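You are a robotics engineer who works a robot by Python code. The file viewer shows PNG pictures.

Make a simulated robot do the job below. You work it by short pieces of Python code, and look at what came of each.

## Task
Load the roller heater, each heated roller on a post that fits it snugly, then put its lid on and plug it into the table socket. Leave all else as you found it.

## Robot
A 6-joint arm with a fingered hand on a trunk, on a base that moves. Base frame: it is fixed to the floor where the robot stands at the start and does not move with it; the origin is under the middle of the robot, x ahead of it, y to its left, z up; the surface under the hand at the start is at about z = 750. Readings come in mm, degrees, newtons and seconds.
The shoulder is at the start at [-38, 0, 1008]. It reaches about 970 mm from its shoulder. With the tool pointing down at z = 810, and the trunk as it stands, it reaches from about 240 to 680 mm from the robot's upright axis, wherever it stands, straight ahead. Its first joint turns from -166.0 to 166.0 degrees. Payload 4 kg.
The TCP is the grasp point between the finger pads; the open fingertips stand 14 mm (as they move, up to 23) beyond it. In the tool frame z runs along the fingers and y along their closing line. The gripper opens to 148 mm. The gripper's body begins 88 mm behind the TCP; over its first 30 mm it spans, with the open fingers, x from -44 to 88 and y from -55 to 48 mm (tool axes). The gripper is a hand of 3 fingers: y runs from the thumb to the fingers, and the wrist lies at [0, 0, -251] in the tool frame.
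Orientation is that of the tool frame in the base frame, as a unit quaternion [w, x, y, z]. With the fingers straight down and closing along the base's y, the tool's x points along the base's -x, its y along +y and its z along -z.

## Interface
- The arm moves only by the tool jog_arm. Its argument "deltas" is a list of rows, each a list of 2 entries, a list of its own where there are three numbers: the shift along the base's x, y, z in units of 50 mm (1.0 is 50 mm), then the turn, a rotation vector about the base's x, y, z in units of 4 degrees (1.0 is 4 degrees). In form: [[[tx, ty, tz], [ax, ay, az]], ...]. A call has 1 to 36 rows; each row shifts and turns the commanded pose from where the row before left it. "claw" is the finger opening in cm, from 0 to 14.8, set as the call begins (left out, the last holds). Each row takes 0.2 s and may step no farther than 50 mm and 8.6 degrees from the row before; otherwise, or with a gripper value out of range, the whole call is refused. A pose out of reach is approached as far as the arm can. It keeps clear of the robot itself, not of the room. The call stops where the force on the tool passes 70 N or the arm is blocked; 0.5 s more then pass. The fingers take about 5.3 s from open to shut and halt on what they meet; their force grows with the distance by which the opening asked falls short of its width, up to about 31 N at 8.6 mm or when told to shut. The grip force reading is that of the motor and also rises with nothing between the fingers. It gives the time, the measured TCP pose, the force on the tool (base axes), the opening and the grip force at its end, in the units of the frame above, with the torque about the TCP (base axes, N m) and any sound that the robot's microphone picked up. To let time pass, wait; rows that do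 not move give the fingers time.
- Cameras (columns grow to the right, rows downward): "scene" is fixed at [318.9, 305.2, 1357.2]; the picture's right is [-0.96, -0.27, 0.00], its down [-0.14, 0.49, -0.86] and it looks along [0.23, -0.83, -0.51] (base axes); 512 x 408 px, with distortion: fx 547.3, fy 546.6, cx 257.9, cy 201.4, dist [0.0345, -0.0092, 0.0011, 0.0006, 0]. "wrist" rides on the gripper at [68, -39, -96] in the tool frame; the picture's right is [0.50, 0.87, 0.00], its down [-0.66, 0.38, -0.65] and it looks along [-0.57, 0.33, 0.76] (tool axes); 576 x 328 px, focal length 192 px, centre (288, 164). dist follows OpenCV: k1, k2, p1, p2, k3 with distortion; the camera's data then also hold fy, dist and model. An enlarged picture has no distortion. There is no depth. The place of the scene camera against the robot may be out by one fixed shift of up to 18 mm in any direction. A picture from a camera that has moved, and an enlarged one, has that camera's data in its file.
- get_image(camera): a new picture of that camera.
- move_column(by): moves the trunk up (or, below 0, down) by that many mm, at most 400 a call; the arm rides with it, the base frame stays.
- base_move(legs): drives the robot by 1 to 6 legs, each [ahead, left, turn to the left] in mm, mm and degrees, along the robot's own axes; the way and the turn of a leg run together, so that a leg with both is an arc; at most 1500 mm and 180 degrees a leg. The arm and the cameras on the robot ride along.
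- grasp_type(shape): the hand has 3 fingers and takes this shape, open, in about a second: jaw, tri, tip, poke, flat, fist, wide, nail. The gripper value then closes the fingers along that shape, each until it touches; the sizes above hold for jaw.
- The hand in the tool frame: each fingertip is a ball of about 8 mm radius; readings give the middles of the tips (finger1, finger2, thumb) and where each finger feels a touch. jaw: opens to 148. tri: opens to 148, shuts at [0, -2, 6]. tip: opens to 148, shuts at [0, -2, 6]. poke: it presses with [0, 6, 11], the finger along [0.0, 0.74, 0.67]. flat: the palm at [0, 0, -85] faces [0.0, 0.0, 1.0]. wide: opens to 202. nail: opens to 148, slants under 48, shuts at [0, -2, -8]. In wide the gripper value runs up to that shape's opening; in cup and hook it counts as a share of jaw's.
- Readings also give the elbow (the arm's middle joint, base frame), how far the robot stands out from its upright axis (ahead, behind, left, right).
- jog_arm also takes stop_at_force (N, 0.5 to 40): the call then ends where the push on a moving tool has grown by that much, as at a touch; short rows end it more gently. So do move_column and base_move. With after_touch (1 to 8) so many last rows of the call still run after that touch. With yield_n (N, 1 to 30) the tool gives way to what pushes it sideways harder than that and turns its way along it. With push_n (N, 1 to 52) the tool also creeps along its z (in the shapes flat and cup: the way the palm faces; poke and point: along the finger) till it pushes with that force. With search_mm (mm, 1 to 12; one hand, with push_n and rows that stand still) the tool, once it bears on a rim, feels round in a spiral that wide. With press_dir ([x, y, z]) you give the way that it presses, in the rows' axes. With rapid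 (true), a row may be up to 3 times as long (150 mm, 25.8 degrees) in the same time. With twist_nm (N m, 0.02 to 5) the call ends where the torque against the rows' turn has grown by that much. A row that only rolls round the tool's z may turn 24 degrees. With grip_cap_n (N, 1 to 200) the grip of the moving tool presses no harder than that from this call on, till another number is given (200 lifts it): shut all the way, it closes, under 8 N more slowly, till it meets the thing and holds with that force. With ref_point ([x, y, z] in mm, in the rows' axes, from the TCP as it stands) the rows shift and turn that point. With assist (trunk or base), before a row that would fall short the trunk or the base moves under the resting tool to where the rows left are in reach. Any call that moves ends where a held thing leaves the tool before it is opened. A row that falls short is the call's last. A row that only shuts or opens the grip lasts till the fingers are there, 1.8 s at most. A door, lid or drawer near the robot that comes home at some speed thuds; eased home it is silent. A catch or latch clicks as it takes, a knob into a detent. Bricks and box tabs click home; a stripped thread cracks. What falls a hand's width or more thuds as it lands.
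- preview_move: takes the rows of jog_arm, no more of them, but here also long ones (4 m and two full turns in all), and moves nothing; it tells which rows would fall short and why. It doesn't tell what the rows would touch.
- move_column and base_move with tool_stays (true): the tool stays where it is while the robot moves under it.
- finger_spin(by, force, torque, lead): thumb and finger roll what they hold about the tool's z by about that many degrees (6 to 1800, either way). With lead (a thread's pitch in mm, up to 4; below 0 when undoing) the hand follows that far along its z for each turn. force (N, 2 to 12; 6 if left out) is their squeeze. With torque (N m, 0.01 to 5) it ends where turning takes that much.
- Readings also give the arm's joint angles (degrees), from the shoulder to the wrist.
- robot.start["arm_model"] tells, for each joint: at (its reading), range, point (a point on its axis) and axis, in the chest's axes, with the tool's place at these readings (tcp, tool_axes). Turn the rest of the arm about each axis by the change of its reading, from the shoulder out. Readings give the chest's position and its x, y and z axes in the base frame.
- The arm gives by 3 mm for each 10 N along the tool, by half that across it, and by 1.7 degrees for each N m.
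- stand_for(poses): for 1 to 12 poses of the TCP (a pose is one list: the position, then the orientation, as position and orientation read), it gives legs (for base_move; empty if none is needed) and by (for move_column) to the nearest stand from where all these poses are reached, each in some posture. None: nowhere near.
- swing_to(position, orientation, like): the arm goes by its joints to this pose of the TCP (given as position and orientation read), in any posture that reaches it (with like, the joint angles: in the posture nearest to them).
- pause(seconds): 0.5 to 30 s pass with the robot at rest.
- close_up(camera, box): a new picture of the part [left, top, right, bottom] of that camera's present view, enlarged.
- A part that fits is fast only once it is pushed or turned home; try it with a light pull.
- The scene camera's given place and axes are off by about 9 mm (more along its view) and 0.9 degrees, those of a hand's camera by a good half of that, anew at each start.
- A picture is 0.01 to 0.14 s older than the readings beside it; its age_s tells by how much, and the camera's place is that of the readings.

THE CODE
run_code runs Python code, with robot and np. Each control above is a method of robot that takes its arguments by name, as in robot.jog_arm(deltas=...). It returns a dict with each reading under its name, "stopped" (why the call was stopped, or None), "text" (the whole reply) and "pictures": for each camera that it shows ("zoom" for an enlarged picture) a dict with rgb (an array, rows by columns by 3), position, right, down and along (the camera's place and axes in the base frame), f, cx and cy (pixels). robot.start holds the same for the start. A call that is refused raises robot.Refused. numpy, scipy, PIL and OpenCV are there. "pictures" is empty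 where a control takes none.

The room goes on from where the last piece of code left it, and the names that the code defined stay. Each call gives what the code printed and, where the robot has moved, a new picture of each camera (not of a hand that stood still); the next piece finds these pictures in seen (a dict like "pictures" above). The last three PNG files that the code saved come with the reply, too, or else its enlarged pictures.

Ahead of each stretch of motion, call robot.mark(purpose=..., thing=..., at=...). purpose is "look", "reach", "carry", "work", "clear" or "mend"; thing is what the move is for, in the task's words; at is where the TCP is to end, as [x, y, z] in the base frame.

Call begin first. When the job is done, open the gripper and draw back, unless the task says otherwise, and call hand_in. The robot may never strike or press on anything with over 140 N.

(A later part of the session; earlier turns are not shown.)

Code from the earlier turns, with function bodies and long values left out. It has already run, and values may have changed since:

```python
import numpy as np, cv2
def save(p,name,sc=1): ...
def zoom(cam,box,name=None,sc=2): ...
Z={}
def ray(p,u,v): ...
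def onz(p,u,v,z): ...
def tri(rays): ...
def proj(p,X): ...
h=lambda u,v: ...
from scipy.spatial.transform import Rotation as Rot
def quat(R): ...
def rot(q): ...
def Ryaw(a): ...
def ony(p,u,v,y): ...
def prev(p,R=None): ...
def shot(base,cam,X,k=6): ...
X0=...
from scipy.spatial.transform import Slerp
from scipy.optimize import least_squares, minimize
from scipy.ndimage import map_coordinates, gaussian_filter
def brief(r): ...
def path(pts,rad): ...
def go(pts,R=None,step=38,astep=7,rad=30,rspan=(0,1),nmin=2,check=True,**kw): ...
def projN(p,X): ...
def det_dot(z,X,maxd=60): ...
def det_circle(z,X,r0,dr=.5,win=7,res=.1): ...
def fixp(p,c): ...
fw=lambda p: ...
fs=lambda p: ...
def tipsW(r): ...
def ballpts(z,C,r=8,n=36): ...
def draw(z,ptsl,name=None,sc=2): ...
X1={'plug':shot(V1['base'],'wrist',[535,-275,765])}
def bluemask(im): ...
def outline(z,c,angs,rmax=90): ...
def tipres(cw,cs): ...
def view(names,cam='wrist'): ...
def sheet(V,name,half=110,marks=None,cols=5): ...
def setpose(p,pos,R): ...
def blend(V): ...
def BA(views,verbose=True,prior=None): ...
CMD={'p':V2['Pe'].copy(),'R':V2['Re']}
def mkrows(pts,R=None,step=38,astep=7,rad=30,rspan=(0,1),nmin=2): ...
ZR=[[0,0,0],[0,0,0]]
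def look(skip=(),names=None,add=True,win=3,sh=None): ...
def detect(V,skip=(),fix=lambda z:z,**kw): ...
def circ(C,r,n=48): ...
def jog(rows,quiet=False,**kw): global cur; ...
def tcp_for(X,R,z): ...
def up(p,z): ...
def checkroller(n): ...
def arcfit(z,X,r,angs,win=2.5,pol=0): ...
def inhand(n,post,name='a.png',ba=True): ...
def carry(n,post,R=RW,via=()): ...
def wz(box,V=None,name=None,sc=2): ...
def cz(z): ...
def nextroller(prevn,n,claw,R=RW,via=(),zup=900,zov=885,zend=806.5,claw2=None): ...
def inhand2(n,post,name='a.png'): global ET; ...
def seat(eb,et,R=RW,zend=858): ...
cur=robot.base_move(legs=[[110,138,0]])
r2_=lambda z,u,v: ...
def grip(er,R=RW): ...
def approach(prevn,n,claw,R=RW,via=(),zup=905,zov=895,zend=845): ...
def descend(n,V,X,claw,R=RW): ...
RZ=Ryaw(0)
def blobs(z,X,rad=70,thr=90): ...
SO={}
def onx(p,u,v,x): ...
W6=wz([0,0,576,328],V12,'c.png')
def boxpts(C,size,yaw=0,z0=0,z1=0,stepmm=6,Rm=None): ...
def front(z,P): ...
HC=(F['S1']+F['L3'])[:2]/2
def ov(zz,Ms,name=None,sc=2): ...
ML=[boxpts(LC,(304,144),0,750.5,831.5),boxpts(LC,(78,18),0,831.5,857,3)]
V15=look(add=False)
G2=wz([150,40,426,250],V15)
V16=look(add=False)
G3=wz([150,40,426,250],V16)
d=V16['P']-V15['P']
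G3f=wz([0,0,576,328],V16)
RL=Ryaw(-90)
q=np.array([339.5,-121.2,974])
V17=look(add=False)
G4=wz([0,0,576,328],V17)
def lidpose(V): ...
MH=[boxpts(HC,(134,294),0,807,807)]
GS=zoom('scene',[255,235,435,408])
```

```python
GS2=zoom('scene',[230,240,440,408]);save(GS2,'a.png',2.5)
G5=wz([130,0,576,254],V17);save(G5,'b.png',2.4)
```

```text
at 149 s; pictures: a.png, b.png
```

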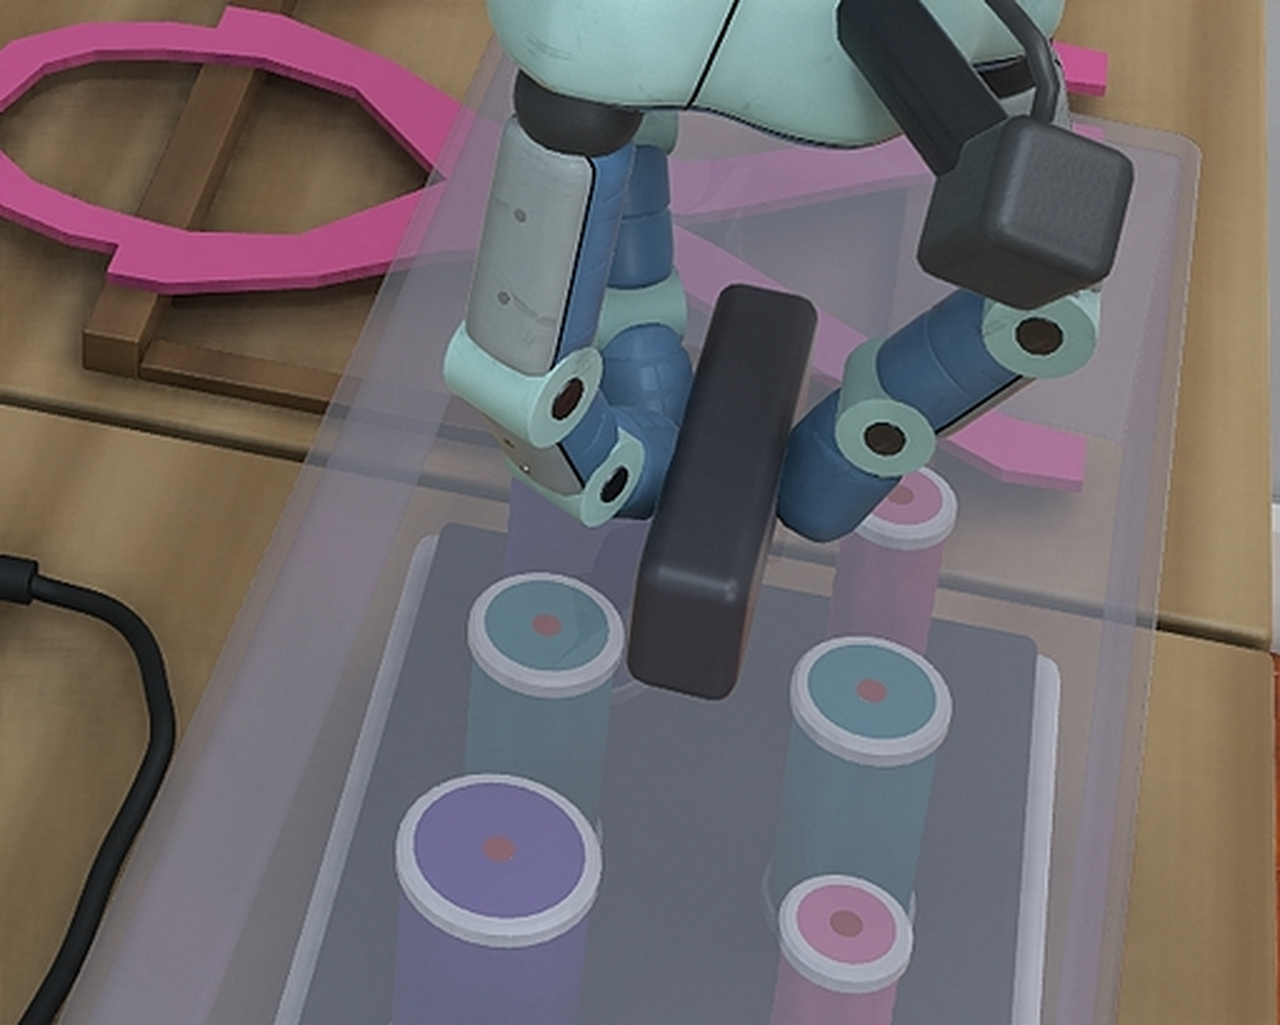

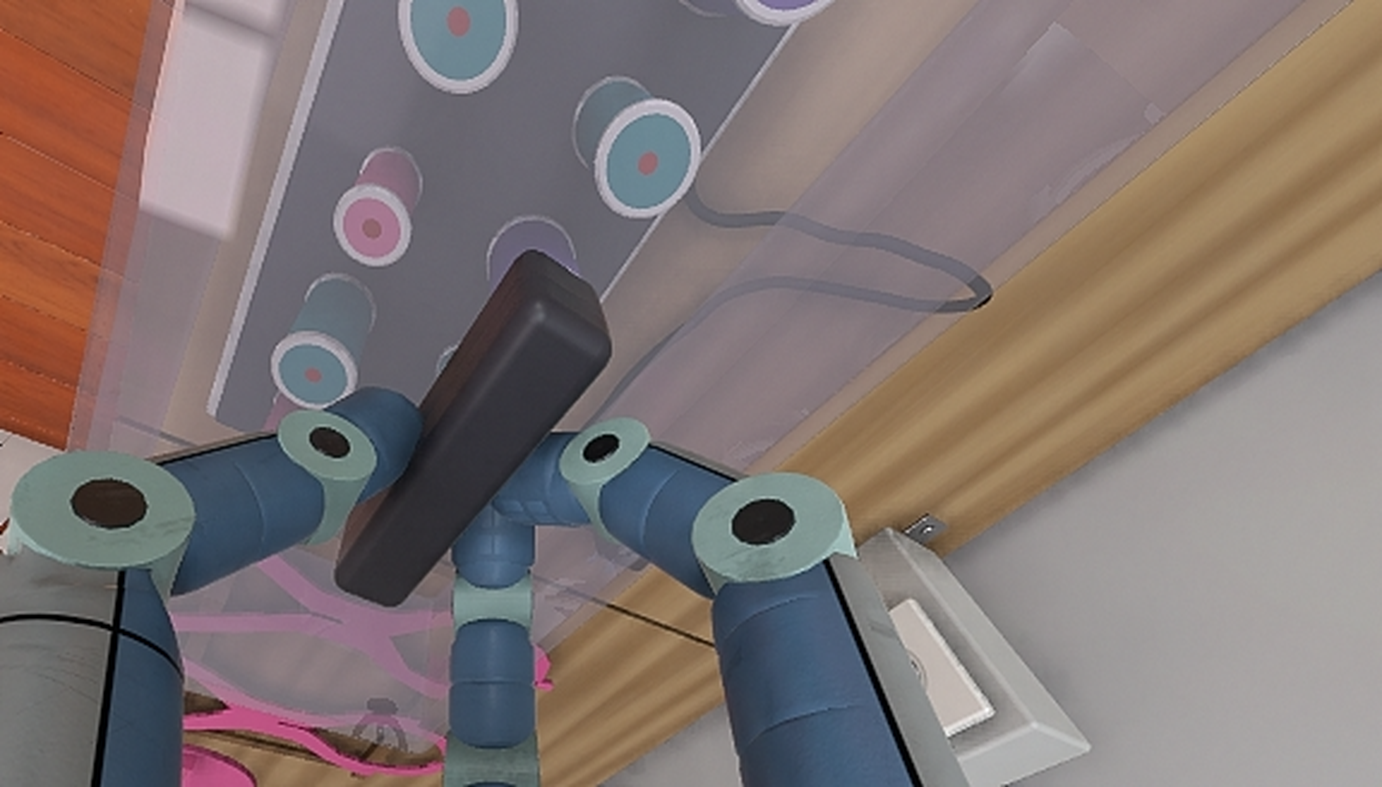

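```python
def sdbox(P,h,r):
    q=np.abs(P)-(np.array(h)-r);return np.linalg.norm(np.maximum(q,0),axis=-1)+np.minimum(q.max(-1),0)-r
def graze(O,D,C,Rm,h,r):
    o=Rm.inv().apply(O-C);d=Rm.inv().apply(D);t0=-(o*d).sum(1);L=np.linalg.norm(h)*1.2
    a,b=t0-L,t0+L
    for _ in range(45):
        m1=a+(b-a)*.382;m2=a+(b-a)*.618
        f=sdbox(o+m1[:,None]*d,h,r)<sdbox(o+m2[:,None]*d,h,r);b=np.where(f,m2,b);a=np.where(f,a,m1)
    return sdbox(o+a[:,None]*d,h,r)
def snap(z,poly,sc,n=6,w=3):
    im=gaussian_filter(z['rgb'].astype(float),(.7,.7,0));out=[]
    poly=(np.array(poly,float)+.5)/sc-.5
    for a,b in zip(poly[:-1],poly[1:]):
        u=(b-a)/np.linalg.norm(b-a);nn=np.array([-u[1],u[0]])
        for t in (np.arange(n)+.5)/n:
            p=a+t*(b-a);s_=np.arange(-w,w+.01,.2)
            Q=p+s_[:,None,None]*nn+np.arange(-2,3)[None,:,None]*u
            v=np.stack([map_coordinates(im[...,c],[Q[...,1],Q[...,0]],order=3,mode='nearest').mean(1) for c in range(3)],1)
            g=np.linalg.norm(np.gradient(v,axis=0),axis=1);out.append(p+s_[g.argmax()]*nn)
    return np.array(out)
def rays(z,pts):
    r=[ray(z,*p) for p in pts];return np.array([a for a,b in r]),np.array([b for a,b in r])
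def cat(L):return np.vstack([a for a,b in L]),np.vstack([b for a,b in L])
zs,zw=fs(GS2),cz(G5)
ls=np.vstack([snap(zs,p,2.5) for p in ([(490,55),(305,455),(62,1010)],[(1199,180),(1118,1010)],[(1085,115),(1170,133)])])
lw=np.vstack([snap(zw,p,2.4) for p in ([(149,5),(67,440)],[(1345,4),(790,462)],[(630,580),(555,638)])])
hs=np.vstack([snap(zs,p,2.5,3) for p in ([(718,300),(690,400)],[(738,285),(800,296)],[(815,325),(795,410)],[(770,540),(736,680)],[(720,699),(642,685)],[(629,665),(638,570)])])
hw=np.vstack([snap(zw,p,2.4,3) for p in ([(515,260),(425,397)],[(540,252),(590,284)],[(598,296),(610,338)],[(606,362),(555,428)],[(450,545),(408,597)],[(385,605),(343,591)],[(335,570),(348,520)])])
LR=cat([rays(zs,ls),rays(zw,lw)]);HR=cat([rays(zs,hs),rays(zw,hw)])
def fitlid(LR,HR,C0,hd=None):
    def res(x):
        Rm=Rot.from_rotvec(x[3:6],degrees=True);C=x[:3];h=x[6:9]
        return np.r_[graze(*LR,C+Rm.apply([0,0,-40.5]),Rm,(72,152,40.5),4),graze(*HR,C+Rm.apply([0,0,h[2]]),Rm,h,3),(h-[9,38,12])/2 if hd is None else (h-hd)*10]
    so=least_squares(res,np.r_[C0,0,0,0,9,38,12],loss='soft_l1',f_scale=.3,diff_step=None,x_scale=1.0,jac='3-point')
    print('top centre',so.x[:3],'rot',so.x[3:6].round(2).tolist(),'handle',so.x[6:],'rms',np.sqrt(np.mean(so.fun**2)).round(2),np.median(np.abs(so.fun)).round(2));return so.x
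xl=fitlid(LR,HR,[334,-120,958]);print(HC,V17['P'])
def lidM(x):
    Rm=Rot.from_rotvec(x[3:6],degrees=True)
    return [Rm.apply(boxpts((0,0),(144,304),0,-81,0))+x[:3],Rm.apply(boxpts((0,0),2*x[6:8],0,0,2*x[8],3))+x[:3]]
draw(GS2,[projN(zs,np.vstack(lidM(xl))),np.vstack([ls,hs])],'a.png');draw(G5,[projN(zw,front(zw,np.vstack(lidM(xl)))),np.vstack([lw,hw])],'b.png');
```

```text
top centre [ 332.8 -118.1  957. ] rot [1.74, -0.79, -3.0] handle [ 8.6 38.9 12.7] rms 0.37 0.16
[ 333.7 -120.2] [ 340.5 -121.5  975.5]
at 149 s; pictures: a.png, b.png
```

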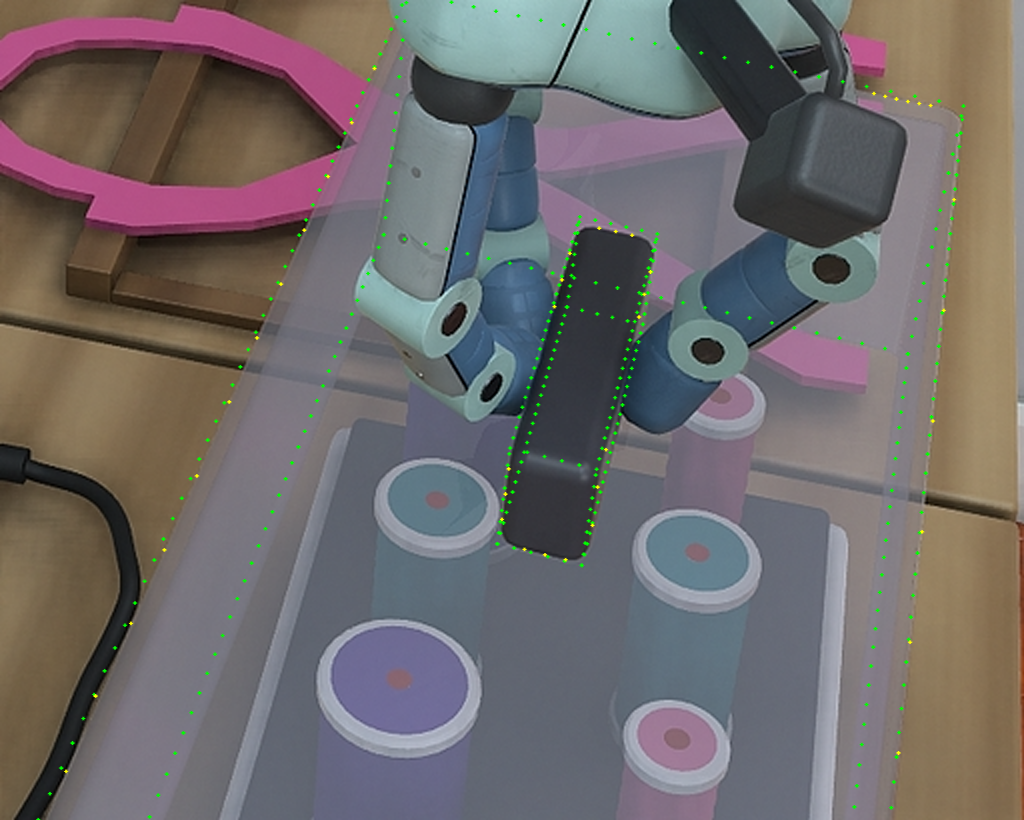

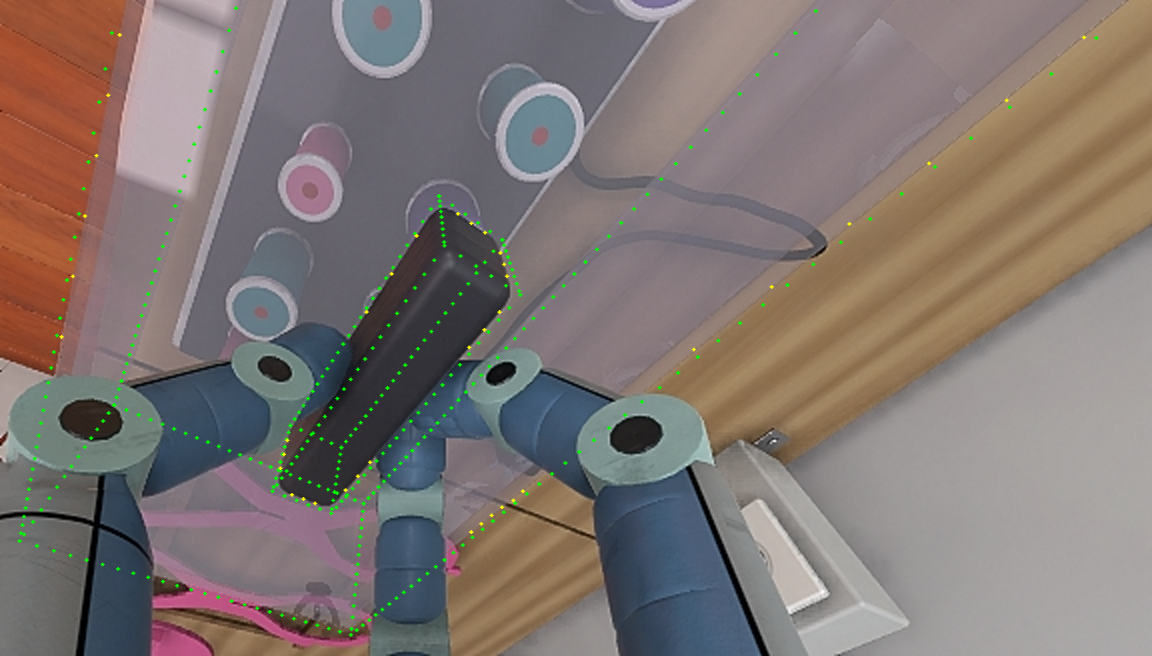

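```python
def lidmove(xl,Pnow,ztop):
    Rc=Rot.from_rotvec(xl[3:6],degrees=True).inv();Pn=np.r_[HC,ztop]+Rc.apply(Pnow-xl[:3])
    return CMD['p']+(Pn-Pnow),Rc*CMD['R']
pt,Rt=lidmove(xl,V17['P'],896);print(pt)
go([up(pt,955),pt],Rt,step=9,rad=10,rspan=(0,.3),stop_at_force=6)
V18=look(add=False);G6=wz([130,0,576,254],V18);GS3=zoom('scene',[230,240,440,408])
def resnap(zold,pts,xold,znew,xnew,isH,w=5):
    # carry silhouette points over to the new pose, then snap to the edge
    Ro=Rot.from_rotvec(xold[3:6],degrees=True);Rn=Rot.from_rotvec(xnew[3:6],degrees=True)
    h,c,r=(xold[6:9],[0,0,xold[8]],3) if isH else (np.array([72,152,40.5]),[0,0,-40.5],4)
    out=[]
    for p in pts:
        o,d=ray(zold,*p);t=np.arange(40,900,.5);Q=Ro.inv().apply(o+t[:,None]*d-xold[:3])-c;sd=sdbox(Q,h,r);q=Q[sd.argmin()]
        if abs(sd.min())>.8:continue
        g=np.array([sdbox(q+e*.05,h,r)-sdbox(q-e*.05,h,r) for e in np.eye(3)]);g/=np.linalg.norm(g)
        a=proj(znew,Rn.apply(q+c)+xnew[:3]);_,dn=ray(znew,*a);gw=Rn.apply(g)
        nn=np.array([gw@znew['right'],gw@znew['down']]);nn/=np.linalg.norm(nn);u=np.array([nn[1],-nn[0]])
        if 5<a[0]<znew['rgb'].shape[1]-5 and 5<a[1]<znew['rgb'].shape[0]-5:out.append(snap(znew,[a-u,a+u],1,1,w)[0])
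    return np.array(out)
xn=np.r_[HC,896,0,0,0,xl[6:]];zs2,zw2=fs(GS3),cz(G6)
ls2,lw2=resnap(zs,ls,xl,zs2,xn,0),resnap(zw,lw,xl,zw2,xn,0);hs2,hw2=resnap(zs,hs,xl,zs2,xn,1),resnap(zw,hw,xl,zw2,xn,1)
xl2=fitlid(cat([rays(zs2,ls2),rays(zw2,lw2)]),cat([rays(zs2,hs2),rays(zw2,hw2)]),xn[:3]);print(HC,V18['P'])
draw(GS3,[projN(zs2,np.vstack(lidM(xl2))),np.vstack([ls2,hs2])],'a.png');draw(G6,[projN(zw2,front(zw2,np.vstack(lidM(xl2)))),np.vstack([lw2,hw2]),projN(zw2,MH[0])],'b.png');
```

```text
[ 340.9 -122.3  912.9]
{'t': 152.2, 'position': [340.8, -122.8, 914.5], 'orientation': [0.005, 0.689, 0.725, -0.012], 'ft_force': [0.4, -0.9, -2.1], 'ft_torque': [0.0, -0.04, -0.01], 'finger_gap': 19.0, 'gripper_force': 25.0, 'fingertips': [[6.8, 6.2, 2.0], [-4.5, 4.7, 6.0], [0.6, -22.3, 5.2]], 'stopped': None}
    ['touch: [[4.9, 3.3, 3.6], [-3.3, 2.0, 5.5], [-0.4, -16.6, 5.2]]']
   cmd [ 340.9 -122.3  912.9]
top centre [ 332.9 -120.2  896.1] rot [0.27, -0.02, -0.05] handle [ 8.6 38.7 12.9] rms 0.64 0.14
[ 333.7 -120.2] [ 341.1 -122.7  914.8]
at 152 s; pictures: scene, wrist, a.png, b.png
```

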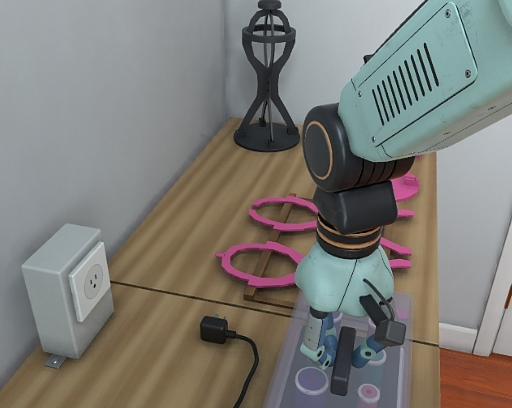

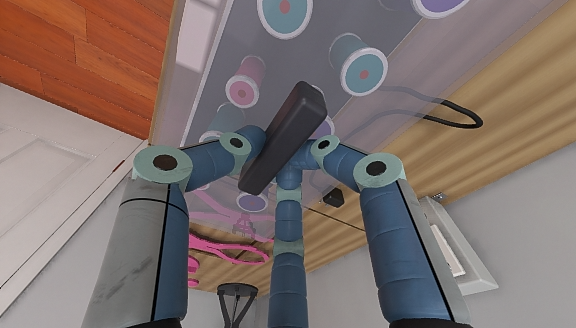

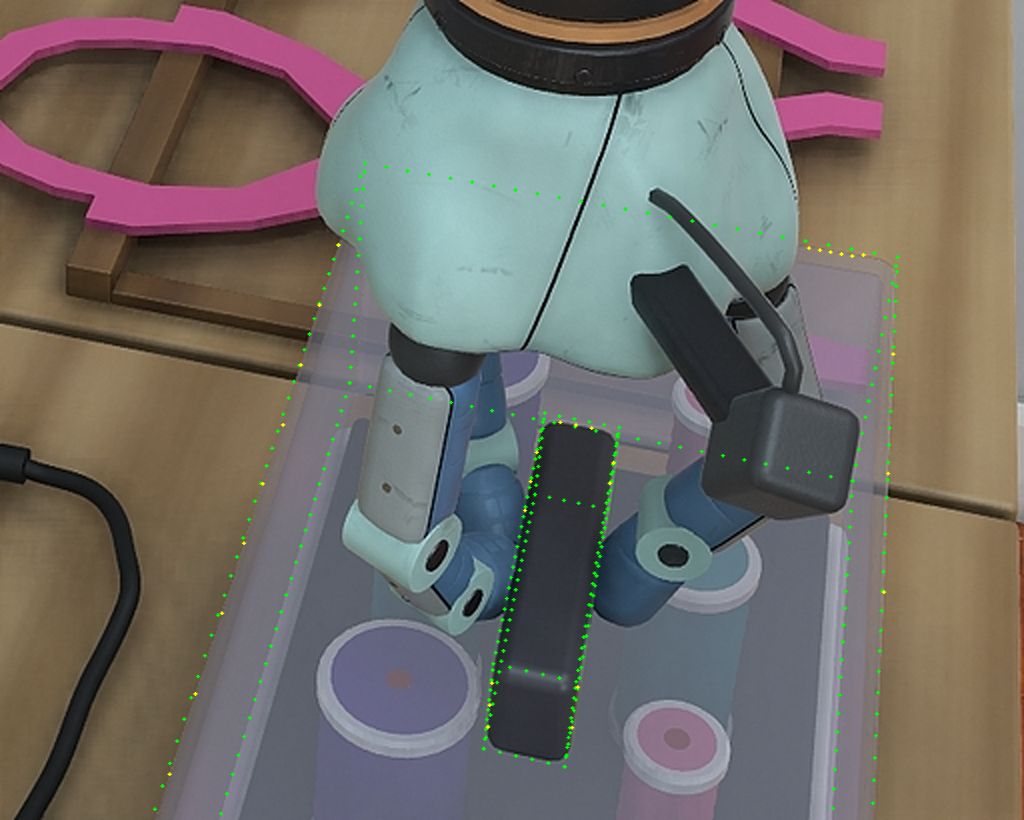

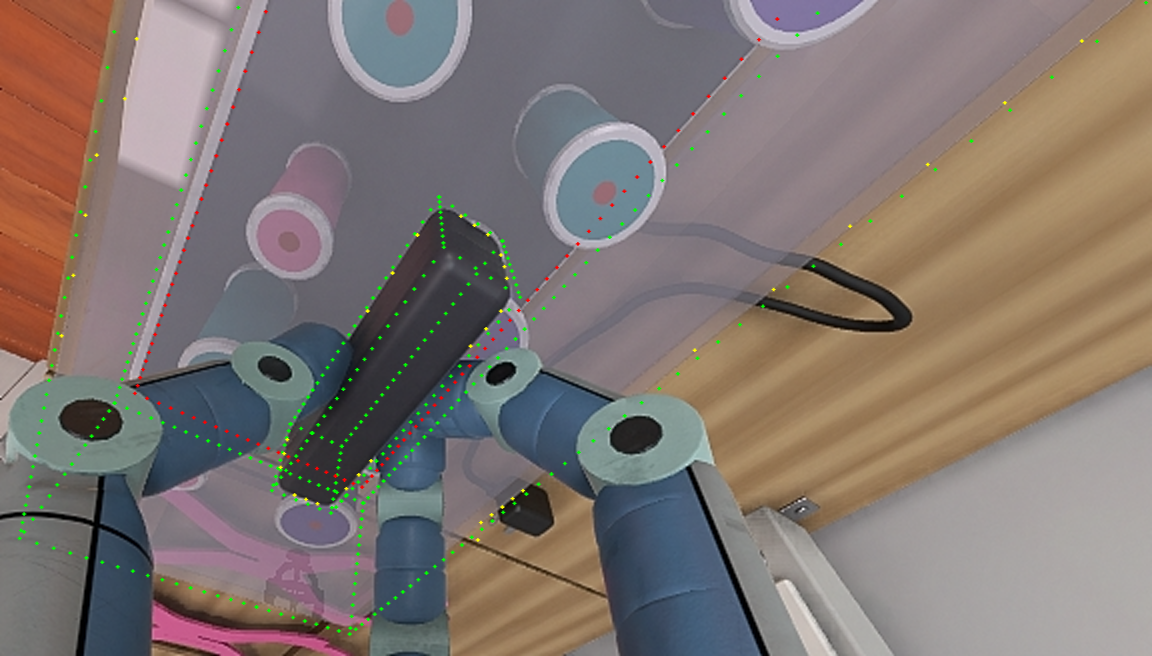

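```python
pt,Rt=lidmove(xl2,V18['P'],875);pt[0]-=.2
go([up(pt,CMD['p'][2]-5),pt],Rt,step=2.5,rad=2,rspan=(0,.25),stop_at_force=7)
V19=look(add=False);G7=wz([130,0,576,254],V19);GS4=zoom('scene',[230,240,440,408])
xn=np.r_[HC,896+V19['P'][2]-V18['P'][2],0,0,0,xl[6:]];zs2,zw2=fs(GS4),cz(G7)
ls2,lw2=resnap(zs,ls,xl,zs2,xn,0),resnap(zw,lw,xl,zw2,xn,0);hs2,hw2=resnap(zs,hs,xl,zs2,xn,1),resnap(zw,hw,xl,zw2,xn,1)
xl3=fitlid(cat([rays(zs2,ls2),rays(zw2,lw2)]),cat([rays(zs2,hs2),rays(zw2,hw2)]),xn[:3]);print(HC,V19['P'])
save(GS4,'a.png',2);save(G7,'b.png',2)
```

```text
{'t': 154.6, 'position': [341.9, -121.3, 893.9], 'orientation': [0.009, 0.689, 0.724, -0.014], 'ft_force': [0.1, -0.4, 2.4], 'ft_torque': [-0.04, 0.0, 0.03], 'finger_gap': 19.4, 'gripper_force': 25.2, 'fingertips': [[6.7, 6.0, 1.1], [-4.5, 4.7, 6.0], [0.6, -22.3, 5.2]], 'stopped': None}
    ['touch: [[3.9, 2.2, 3.7], [-2.2, 2.5, 3.8], [0.3, -17.9, 5.1]]']
   cmd [ 341.5 -122.1  891.9]
top centre [ 334.4 -120.7  877.1] rot [-0.21, -0.1, -0.11] handle [ 8.7 39.2 12.5] rms 0.43 0.12
[ 333.7 -120.2] [ 342.6 -122.2  895.3]
at 155 s; pictures: scene, wrist, a.png, b.png
```

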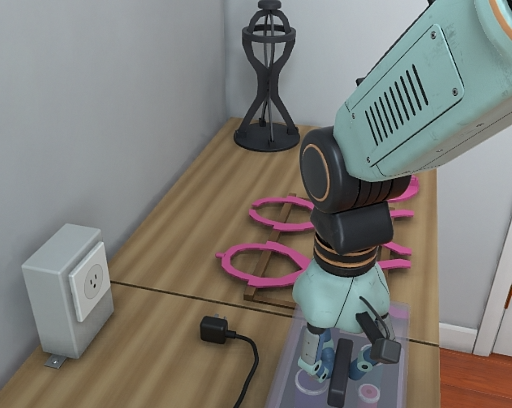

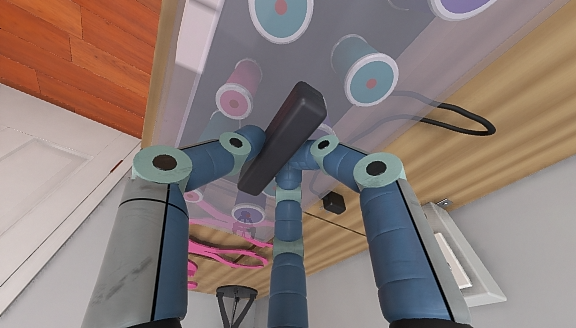

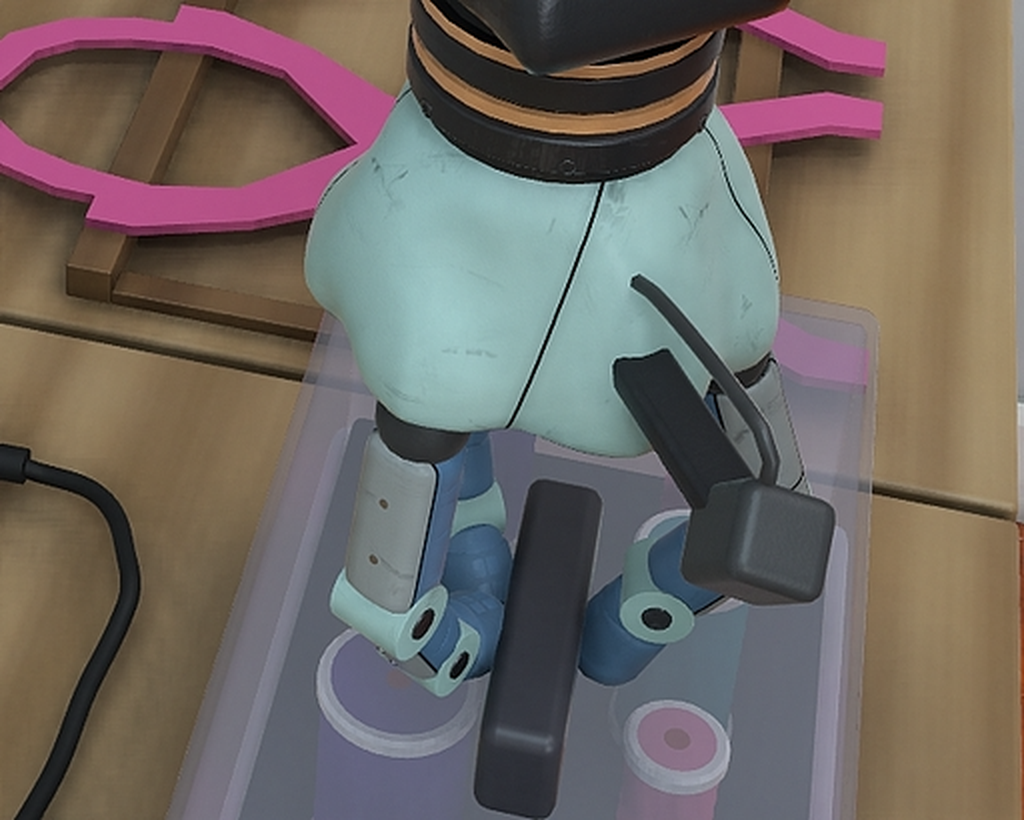

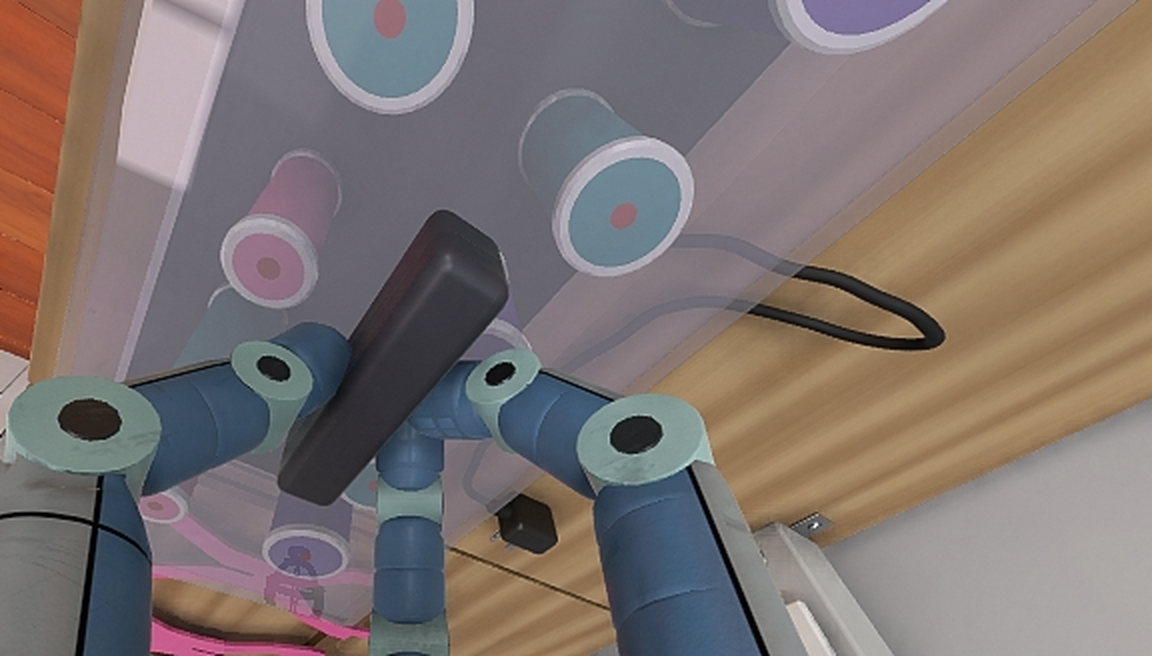

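```python
robot.mark(purpose='work',thing='lid of the roller heater',at=(CMD['p']+[0,0,-3]).tolist())
jog([[[0,0,-1.5/50],[0,0,0]]]*2+[ZR]*2,stop_at_force=14)
GS5=zoom('scene',[230,240,440,408]);zs2=fs(GS5)
a=resnap(zs,hs,xl,fs(GS4),xl3,1);b=resnap(zs,hs,xl,zs2,xl3,1);print('handle shift px',np.median(b-a,axis=0))
```

```text
{'t': 155.6, 'position': [342.0, -121.3, 893.5], 'orientation': [0.009, 0.689, 0.724, -0.014], 'ft_force': [-0.3, 0.3, 9.7], 'ft_torque': [-0.02, 0.08, -0.02], 'finger_gap': 19.4, 'gripper_force': 25.2, 'fingertips': [[5.0, 5.7, 1.2], [-4.5, 4.7, 6.0], [0.6, -22.3, 5.2]], 'stopped': None}
    ['mean force: [-0.3, 0.0, 10.8]', 'touch: [[5.1, 1.0, 4.0], [-2.7, 1.0, 4.7], [0.0, -18.1, 5.0]]']
   cmd [ 341.5 -122.1  888.9]
handle shift px [0. 0.]
at 156 s; pictures: scene, wrist, 497_zoom.png
```

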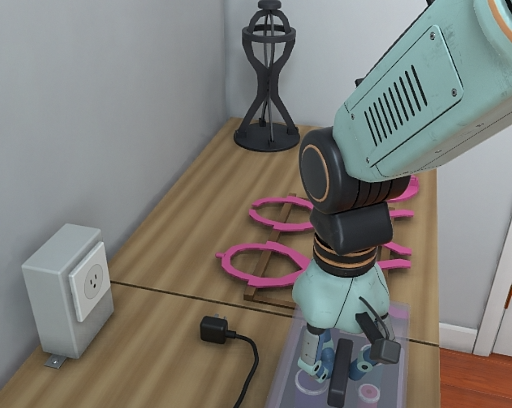

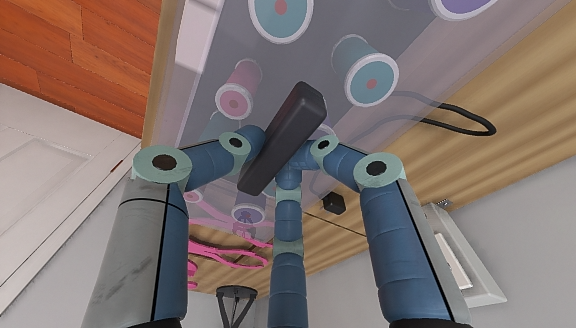

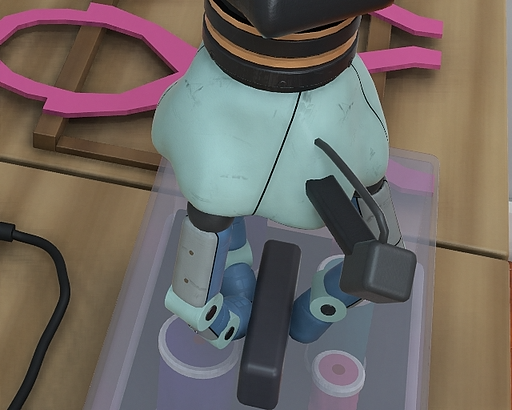

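```python
PS=zoom('scene',[185,300,265,364]);print('plug moved?',np.abs(PS['rgb'][80:260,80:340].astype(float)-Z['p']['rgb'][80:260,80:340]).mean())
zs,z0,z1,z6=fs(PS),cz(X0['plug']),cz(X1['plug']),cz(W6)
ps=np.vstack([snap(zs,p,2,3) for p in ([(194,300),(232,225)],[(275,203),(360,217)],[(430,230),(480,240)],[(547,290),(549,380)],[(188,335),(197,480)],[(235,523),(460,569)],[(515,548),(535,495)])])
p0=np.vstack([snap(z0,p,2,3) for p in ([(622,258),(602,295)],[(560,430),(566,395)],[(575,455),(632,473)],[(660,458),(712,390)],[(723,370),(724,325)],[(645,242),(690,253)])])
p1=np.vstack([snap(z1,p,2,3) for p in ([(572,200),(561,275)],[(570,410),(576,465)],[(600,491),(700,491)],[(730,460),(731,320)],[(730,290),(725,205)])])
p6=np.vstack([snap(z6,p,2,3) for p in ([(787,70),(790,100)],[(800,120),(832,139)],[(868,138),(995,72)],[(800,45),(830,30)])])
PR=cat([rays(zs,ps),rays(z0,p0),rays(z1,p1),rays(z6,p6)])
so=least_squares(lambda x:graze(*PR,x[:3],Rot.from_rotvec(x[3:6],degrees=True),x[6:9],x[9]),[535,-262,767,0,0,0,18,10,16,3],loss='soft_l1',f_scale=.3)
xp=so.x;print(xp.round(2).tolist(),np.sqrt(np.mean(so.fun**2)))
Rp=Rot.from_rotvec(xp[3:6],degrees=True)
h2=lambda z,u,v:ray(z,(u+.5)/2-.5,(v+.5)/2-.5)
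for nm,rs in {'gnd tip':[h2(zs,514,211),h2(z0,518,291),h2(z1,434,294)],'upper blade tip':[h2(zs,410,178),h2(z0,509,352),h2(z1,464,384)],'lower blade tip':[h2(z0,516,310),h2(z1,473,334)],'relief end':[h2(zs,646,450),h2(z0,716,267),h2(z1,649,143)]}.items():
    X,e=tri(rs);print(nm,Rp.inv().apply(X-xp[:3]),np.round(e,2))
MP=Rp.apply(boxpts((0,0),2*xp[6:8],0,-xp[8],xp[8],2))+xp[:3]
draw(PS,[projN(zs,MP),ps],'a.png');draw(X1['plug'],[projN(z1,MP),p1],'b.png');
```

```text
plug moved? 2.3840811965811968
[534.32, -259.54, 768.41, 0.22, -0.41, 1.27, 19.3, 11.33, 16.58, 2.89] 0.24305112725465297
gnd tip [ -8.4 -31.6   1. ] [0.3 0.2 0.5]
upper blade tip [  3.8 -28.    6.8] [0.1 0.1 0.2]
lower blade tip [  3.1 -28.1  -4.7] [0.3 0.3]
relief end [-34.2   2.4   0.8] [0.4 0.4 0.2]
at 156 s; pictures: a.png, b.png
```

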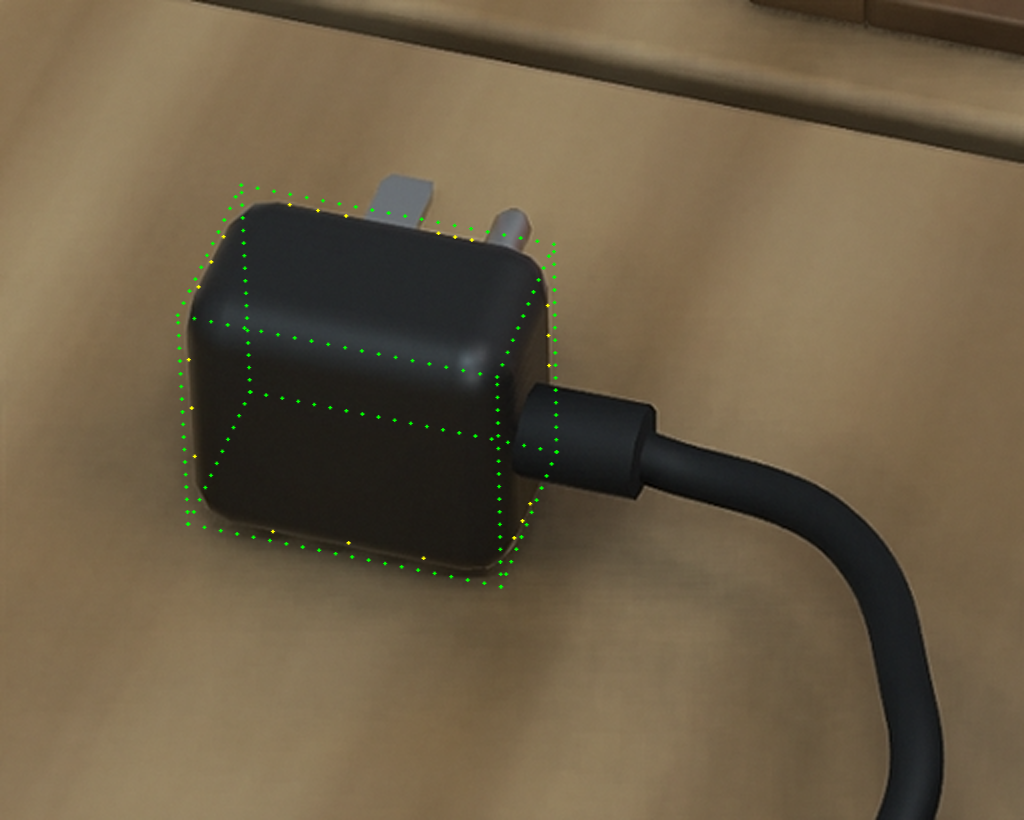

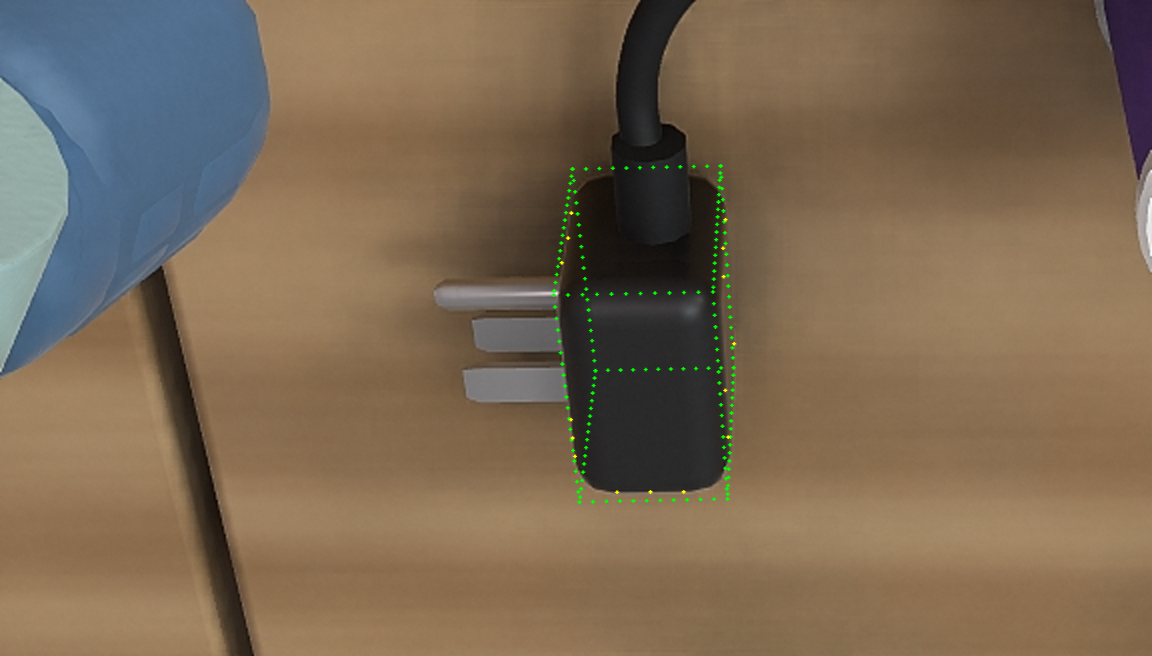

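```python
AM=robot.start['arm_model'];JI=[0,1,3,4,5,6]
def fk(qj,chest,axes):
    R=np.eye(3);t=np.zeros(3);pts=[]
    for i in range(7):
        p=np.array(AM['point'][i]);pts.append(R@p+t)
        if i==2:continue
        Ri=Rot.from_rotvec(np.array(AM['axis'][i])*(qj[i]-AM['at'][i]),degrees=True).as_matrix()
        t=t+R@(p-Ri@p);R=R@Ri
    A=np.array(axes).T
    return chest+A@(R@AM['tcp']+t),Rot.from_matrix(A@R@np.array(AM['tool_axes']).T),[chest+A@p for p in pts]
ch,ax=np.array(cur['chest position']),cur['chest axes']
p_,R_,_=fk(cur['joint angles'],ch,ax);print(p_,quat(R_),cur['joint angles'])
def ik(P,R,q0,chest):
    def full(x):q=np.zeros(7);q[JI]=x;return q
    def res(x):
        p,r,_=fk(full(x),chest,ax);return np.r_[p-P,3*(r*R.inv()).as_rotvec(degrees=True)]
    so=least_squares(res,np.array(q0)[JI]);return full(so.x),np.linalg.norm(so.fun)
PCEN=np.array([534.3,-259.5,768.7]);RPL=Rot.from_euler('z',1.0,degrees=True)
def grasp(th,yb=-1.3,zb=11.5,psi=60):
    R=RPL*Rot.from_euler('x',-th,degrees=True)*Ryaw(psi)
    fwd=Ryaw(psi).inv().apply([0,-1,0]);mid=14.6*fwd+[0,0,6]
    return PCEN+RPL.apply([0,yb,zb])-R.apply(mid),R
QS=Rot.from_matrix(np.array([[0,0,1],[-1,0,0],[0,-1,0]],float).T)
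SC=np.array([699.4-11,-220.4,856.0])
for psi in (60,180,-60):
  Pg,Rg=grasp(35,psi=psi);Rf=QS*RPL.inv()*Rg;Pf=SC+(QS*RPL.inv()).apply(Pg-PCEN)
  print('psi',psi,Pg,Rg.apply([0,0,1]),Pf,Rf.apply([0,0,1]))
  for dy in (-150,-250,-350):
    c2=ch+[0,dy,0];qj=np.array([10,30,0,80,0,60,-93.6-psi-10.]);out=[]
    qj,e=ik(*grasp(24,psi=psi),qj,c2);out.append(qj[JI].round())
    sl=Slerp([0,1],Rot.concatenate([Rg,Rf]))
    for t in np.linspace(0,1,9):
        qj,e=ik(Pg+(Pf-Pg)*t+[0,0,60*np.sin(np.pi*t)],sl(t),qj,c2)
        if t in(0,.5,1):out.append(qj[JI].round())
    print(dy,*out,round(e,1))
```

```text
[ 341.8 -121.7  894.8] [0.008721262950795587, 0.6890343404773884, 0.7245244240775917, -0.014831592310592343] [46.5, 2.4, 0.0, 126.1, 9.4, 43.1, -55.6]
psi 60 [ 534.1 -245.4  776.7] [ 0.  -0.6 -0.8] [ 674.3 -228.4  856. ] [ 0.6  0.8 -0. ]
-150 [  16.   27.  110.  -40.   32. -132.] [  11.   29.  112.  -61.   37. -109.] [  37.   21.  114.   84.   38. -281.] [  41.   63.   67.   90.   99. -289.] 0.0
-250 [   4.   25.  113.  -42.   36. -119.] [  -1.   28.  113.  -57.   43. -102.] [  26.   14.  124.  -82.  -30. -107.] [  34.   55.   86.  -86.  -95. -120.] 0.0
-350 [  -9.   26.  112.  -40.   42. -110.] [-14.  30. 111. -51.  50. -97.] [  11.   10.  129. -240.   21.   61.] [  25.   50.   98. -259.   90.   53.] 0.0
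psi 180 [ 534.1 -245.4  776.7] [ 0.  -0.6 -0.8] [ 674.3 -228.4  856. ] [0.6 0.8 0. ]
-150 [  16.   27.  110.  -40.   32. -252.] [  11.   29.  112.  -61.   37. -229.] [  37.   21.  114.   84.   38. -401.] [  41.   63.   67.   90.   99. -409.] 0.0
-250 [   4.   25.  113.  -42.   36. -239.] [  -1.   28.  113.  -57.   43. -222.] [  26.   14.  124.  -82.  -30. -227.] [  34.   55.   86.  -86.  -95. -240.] 0.0
-350 [  -9.   26.  112.  -40.   42. -230.] [ -14.   30.  111.  -51.   50. -217.] [  11.   10.  129. -240.   21.  -59.] [  25.   50.   98. -259.   90.  -67.] 0.0
psi -60 [ 534.1 -245.4  776.7] [ 0.  -0.6 -0.8] [ 674.3 -228.4  856. ] [ 0.6  0.8 -0. ]
-150 [ 16.  27. 110. -40.  32. -12.] [ 11.  29. 112. -61.  37.  11.] [  37.   21.  114.   84.   38. -161.] [  41.   63.   67.   90.   99. -169.] 0.0
-250 [  4.  25. 113. -42.  36.   1.] [ -1.  28. 113. -57.  43.  18.] [ 26.  14. 124. -82. -30.  13.] [ 34.  55.  86. -86. -95.   0.] 0.0
-350 [ -9.  26. 112. -40.  42.  10.] [-14.  30. 111. -51.  50.  23.] [  11.   10.  129. -240.   21.  181.] [  25.   50.   98. -259.   90.  173.] 0.0
at 156 s; pictures: none, as the robot has not moved
```

```python
robot.mark(purpose='clear',thing='lid of the roller heater',at=up(CMD['p'],935).tolist())
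jog([[[0,0,3.5/50],[0,0,0]]]+[ZR]*5,claw=4.8,grip_cap_n=12)
assert cur['gripper_force']<2 and 'touch' not in cur['text']
go([up(CMD['p'],935)],step=20)
robot.mark(purpose='reach',thing='plug',at=[534,-245,777])
cur=robot.base_move(legs=[[0,-150,0]]);print(cur['text'])
```

```text
{'t': 157.0, 'position': [342.3, -123.6, 893.9], 'orientation': [0.009, 0.689, 0.724, -0.013], 'ft_force': [0.4, 0.1, 0.1], 'ft_torque': [0.0, 0.0, 0.0], 'finger_gap': 48.9, 'gripper_force': 0.1, 'fingertips': [[26.0, 15.4, 6.0], [-27.2, 15.9, 6.3], [-0.8, -32.1, 6.2]], 'stopped': None}
    ['mean force: [0.24, 0.18, 0.91]']
   cmd [ 341.5 -122.1  892.4]
{'t': 158.1, 'position': [342.3, -121.6, 937.2], 'orientation': [0.009, 0.689, 0.724, -0.013], 'ft_force': [0.0, -0.4, -0.4], 'ft_torque': [0.0, 0.01, 0.0], 'finger_gap': 48.9, 'gripper_force': 0.0, 'fingertips': [[26.0, 15.4, 6.0], [-27.2, 15.9, 6.3], [-0.8, -32.1, 6.2]], 'stopped': None}
   cmd [ 341.5 -122.1  935. ]
t: 160.2
position: [341.5, -272.9, 935.5]
orientation: [0.009, 0.689, 0.724, -0.013]
ft_force: [-0.5, 0.0, 0.5]
ft_torque: [-0.01, 0.01, 0.0]
finger_gap: 48.9
gripper_force: 0.0
shape: jaw
fingertips: [[26.0, 15.4, 6.0], [-27.2, 15.9, 6.3], [-0.8, -32.1, 6.2]]
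joint angles: [47.6, -1.7, 0.0, 123.1, 8.7, 50.3, -55.3]
elbow: [162.7, -32.4, 1374.7]
trunk travel left (down, up): [-157.0, 160.0]
robot x, y, heading: [111.6, -13.9, -0.1]
stands out: [290.0, 315.0, 365.0, 324.0]
chest position: [44.1, -12.4, 1013.3]
chest axes: [[0.9811, -0.0001, -0.1934], [0.0, 1.0, -0.0002], [0.1934, 0.0002, 0.9811]]
at 160 s; pictures: scene, wrist
```

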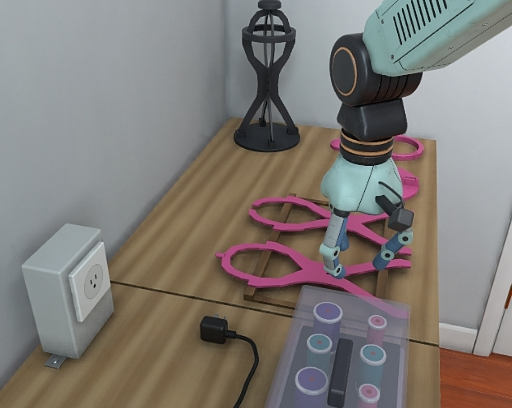

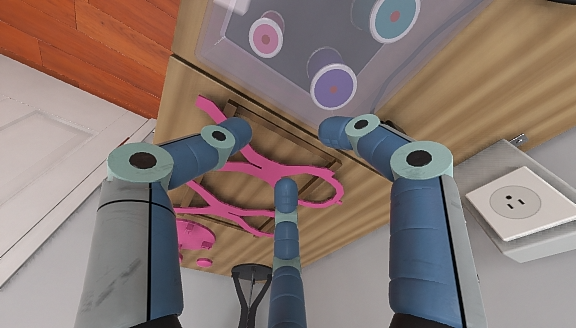

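```python
V20=look(add=False);CMD['p']=V20['P'].copy();CMD['R']=V20['R']
SK3=wz([465,165,576,245],V20)
print(blobs(cz(SK3),SO['g']),[proj(cz(SK3),SO[k]) for k in SO])
ch,ax=np.array(cur['chest position']),cur['chest axes']
Pg0,Rg0=grasp(22);pre=Pg0-38*Rg0.apply([0,0,1])
go([[500,-225,925],pre],Rg0,rad=[70],astep=8.3,claw=5.3,rspan=(0,.95))
print(cur['joint angles'])
V21=look(add=False);PG1=wz([198,75,378,215],V21);PGS=zoom('scene',[160,270,270,358])
z=cz(PG1);draw(PG1,[projN(z,MP)]+[ballpts(z,C) for C in tipsW(cur)],'a.png')
z=fs(PGS);draw(PGS,[projN(z,MP)]+[ballpts(z,C) for C in tipsW(cur)],'b.png');print(V21['P'],pre,(V21['R']*Rg0.inv()).as_rotvec(degrees=True))
```

```text
[([300.1, 132.8], 289), ([350.7, 151.1], 242), ([306.9, 168.9], 236)] [array([306.3, 131.1]), array([313.1, 167.5]), array([357.6, 149.4])]
{'t': 165.0, 'position': [534.4, -230.9, 815.7], 'orientation': [-0.095, -0.499, 0.845, -0.165], 'ft_force': [-0.2, 0.8, -0.5], 'ft_torque': [0.0, 0.01, -0.01], 'finger_gap': 53.5, 'gripper_force': 0.0, 'fingertips': [[28.3, 17.1, 6.3], [-29.4, 16.9, 6.4], [-0.1, -33.7, 6.4]], 'stopped': None}
   cmd [ 533.8 -230.8  815.5]
[15.7, 22.3, 0.0, 109.8, -32.6, 35.2, -139.7]
[ 533.5 -230.7  816. ] [ 533.8 -230.8  815.5] [0.  0.1 0.1]
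at 165 s; pictures: scene, wrist, a.png, b.png
```

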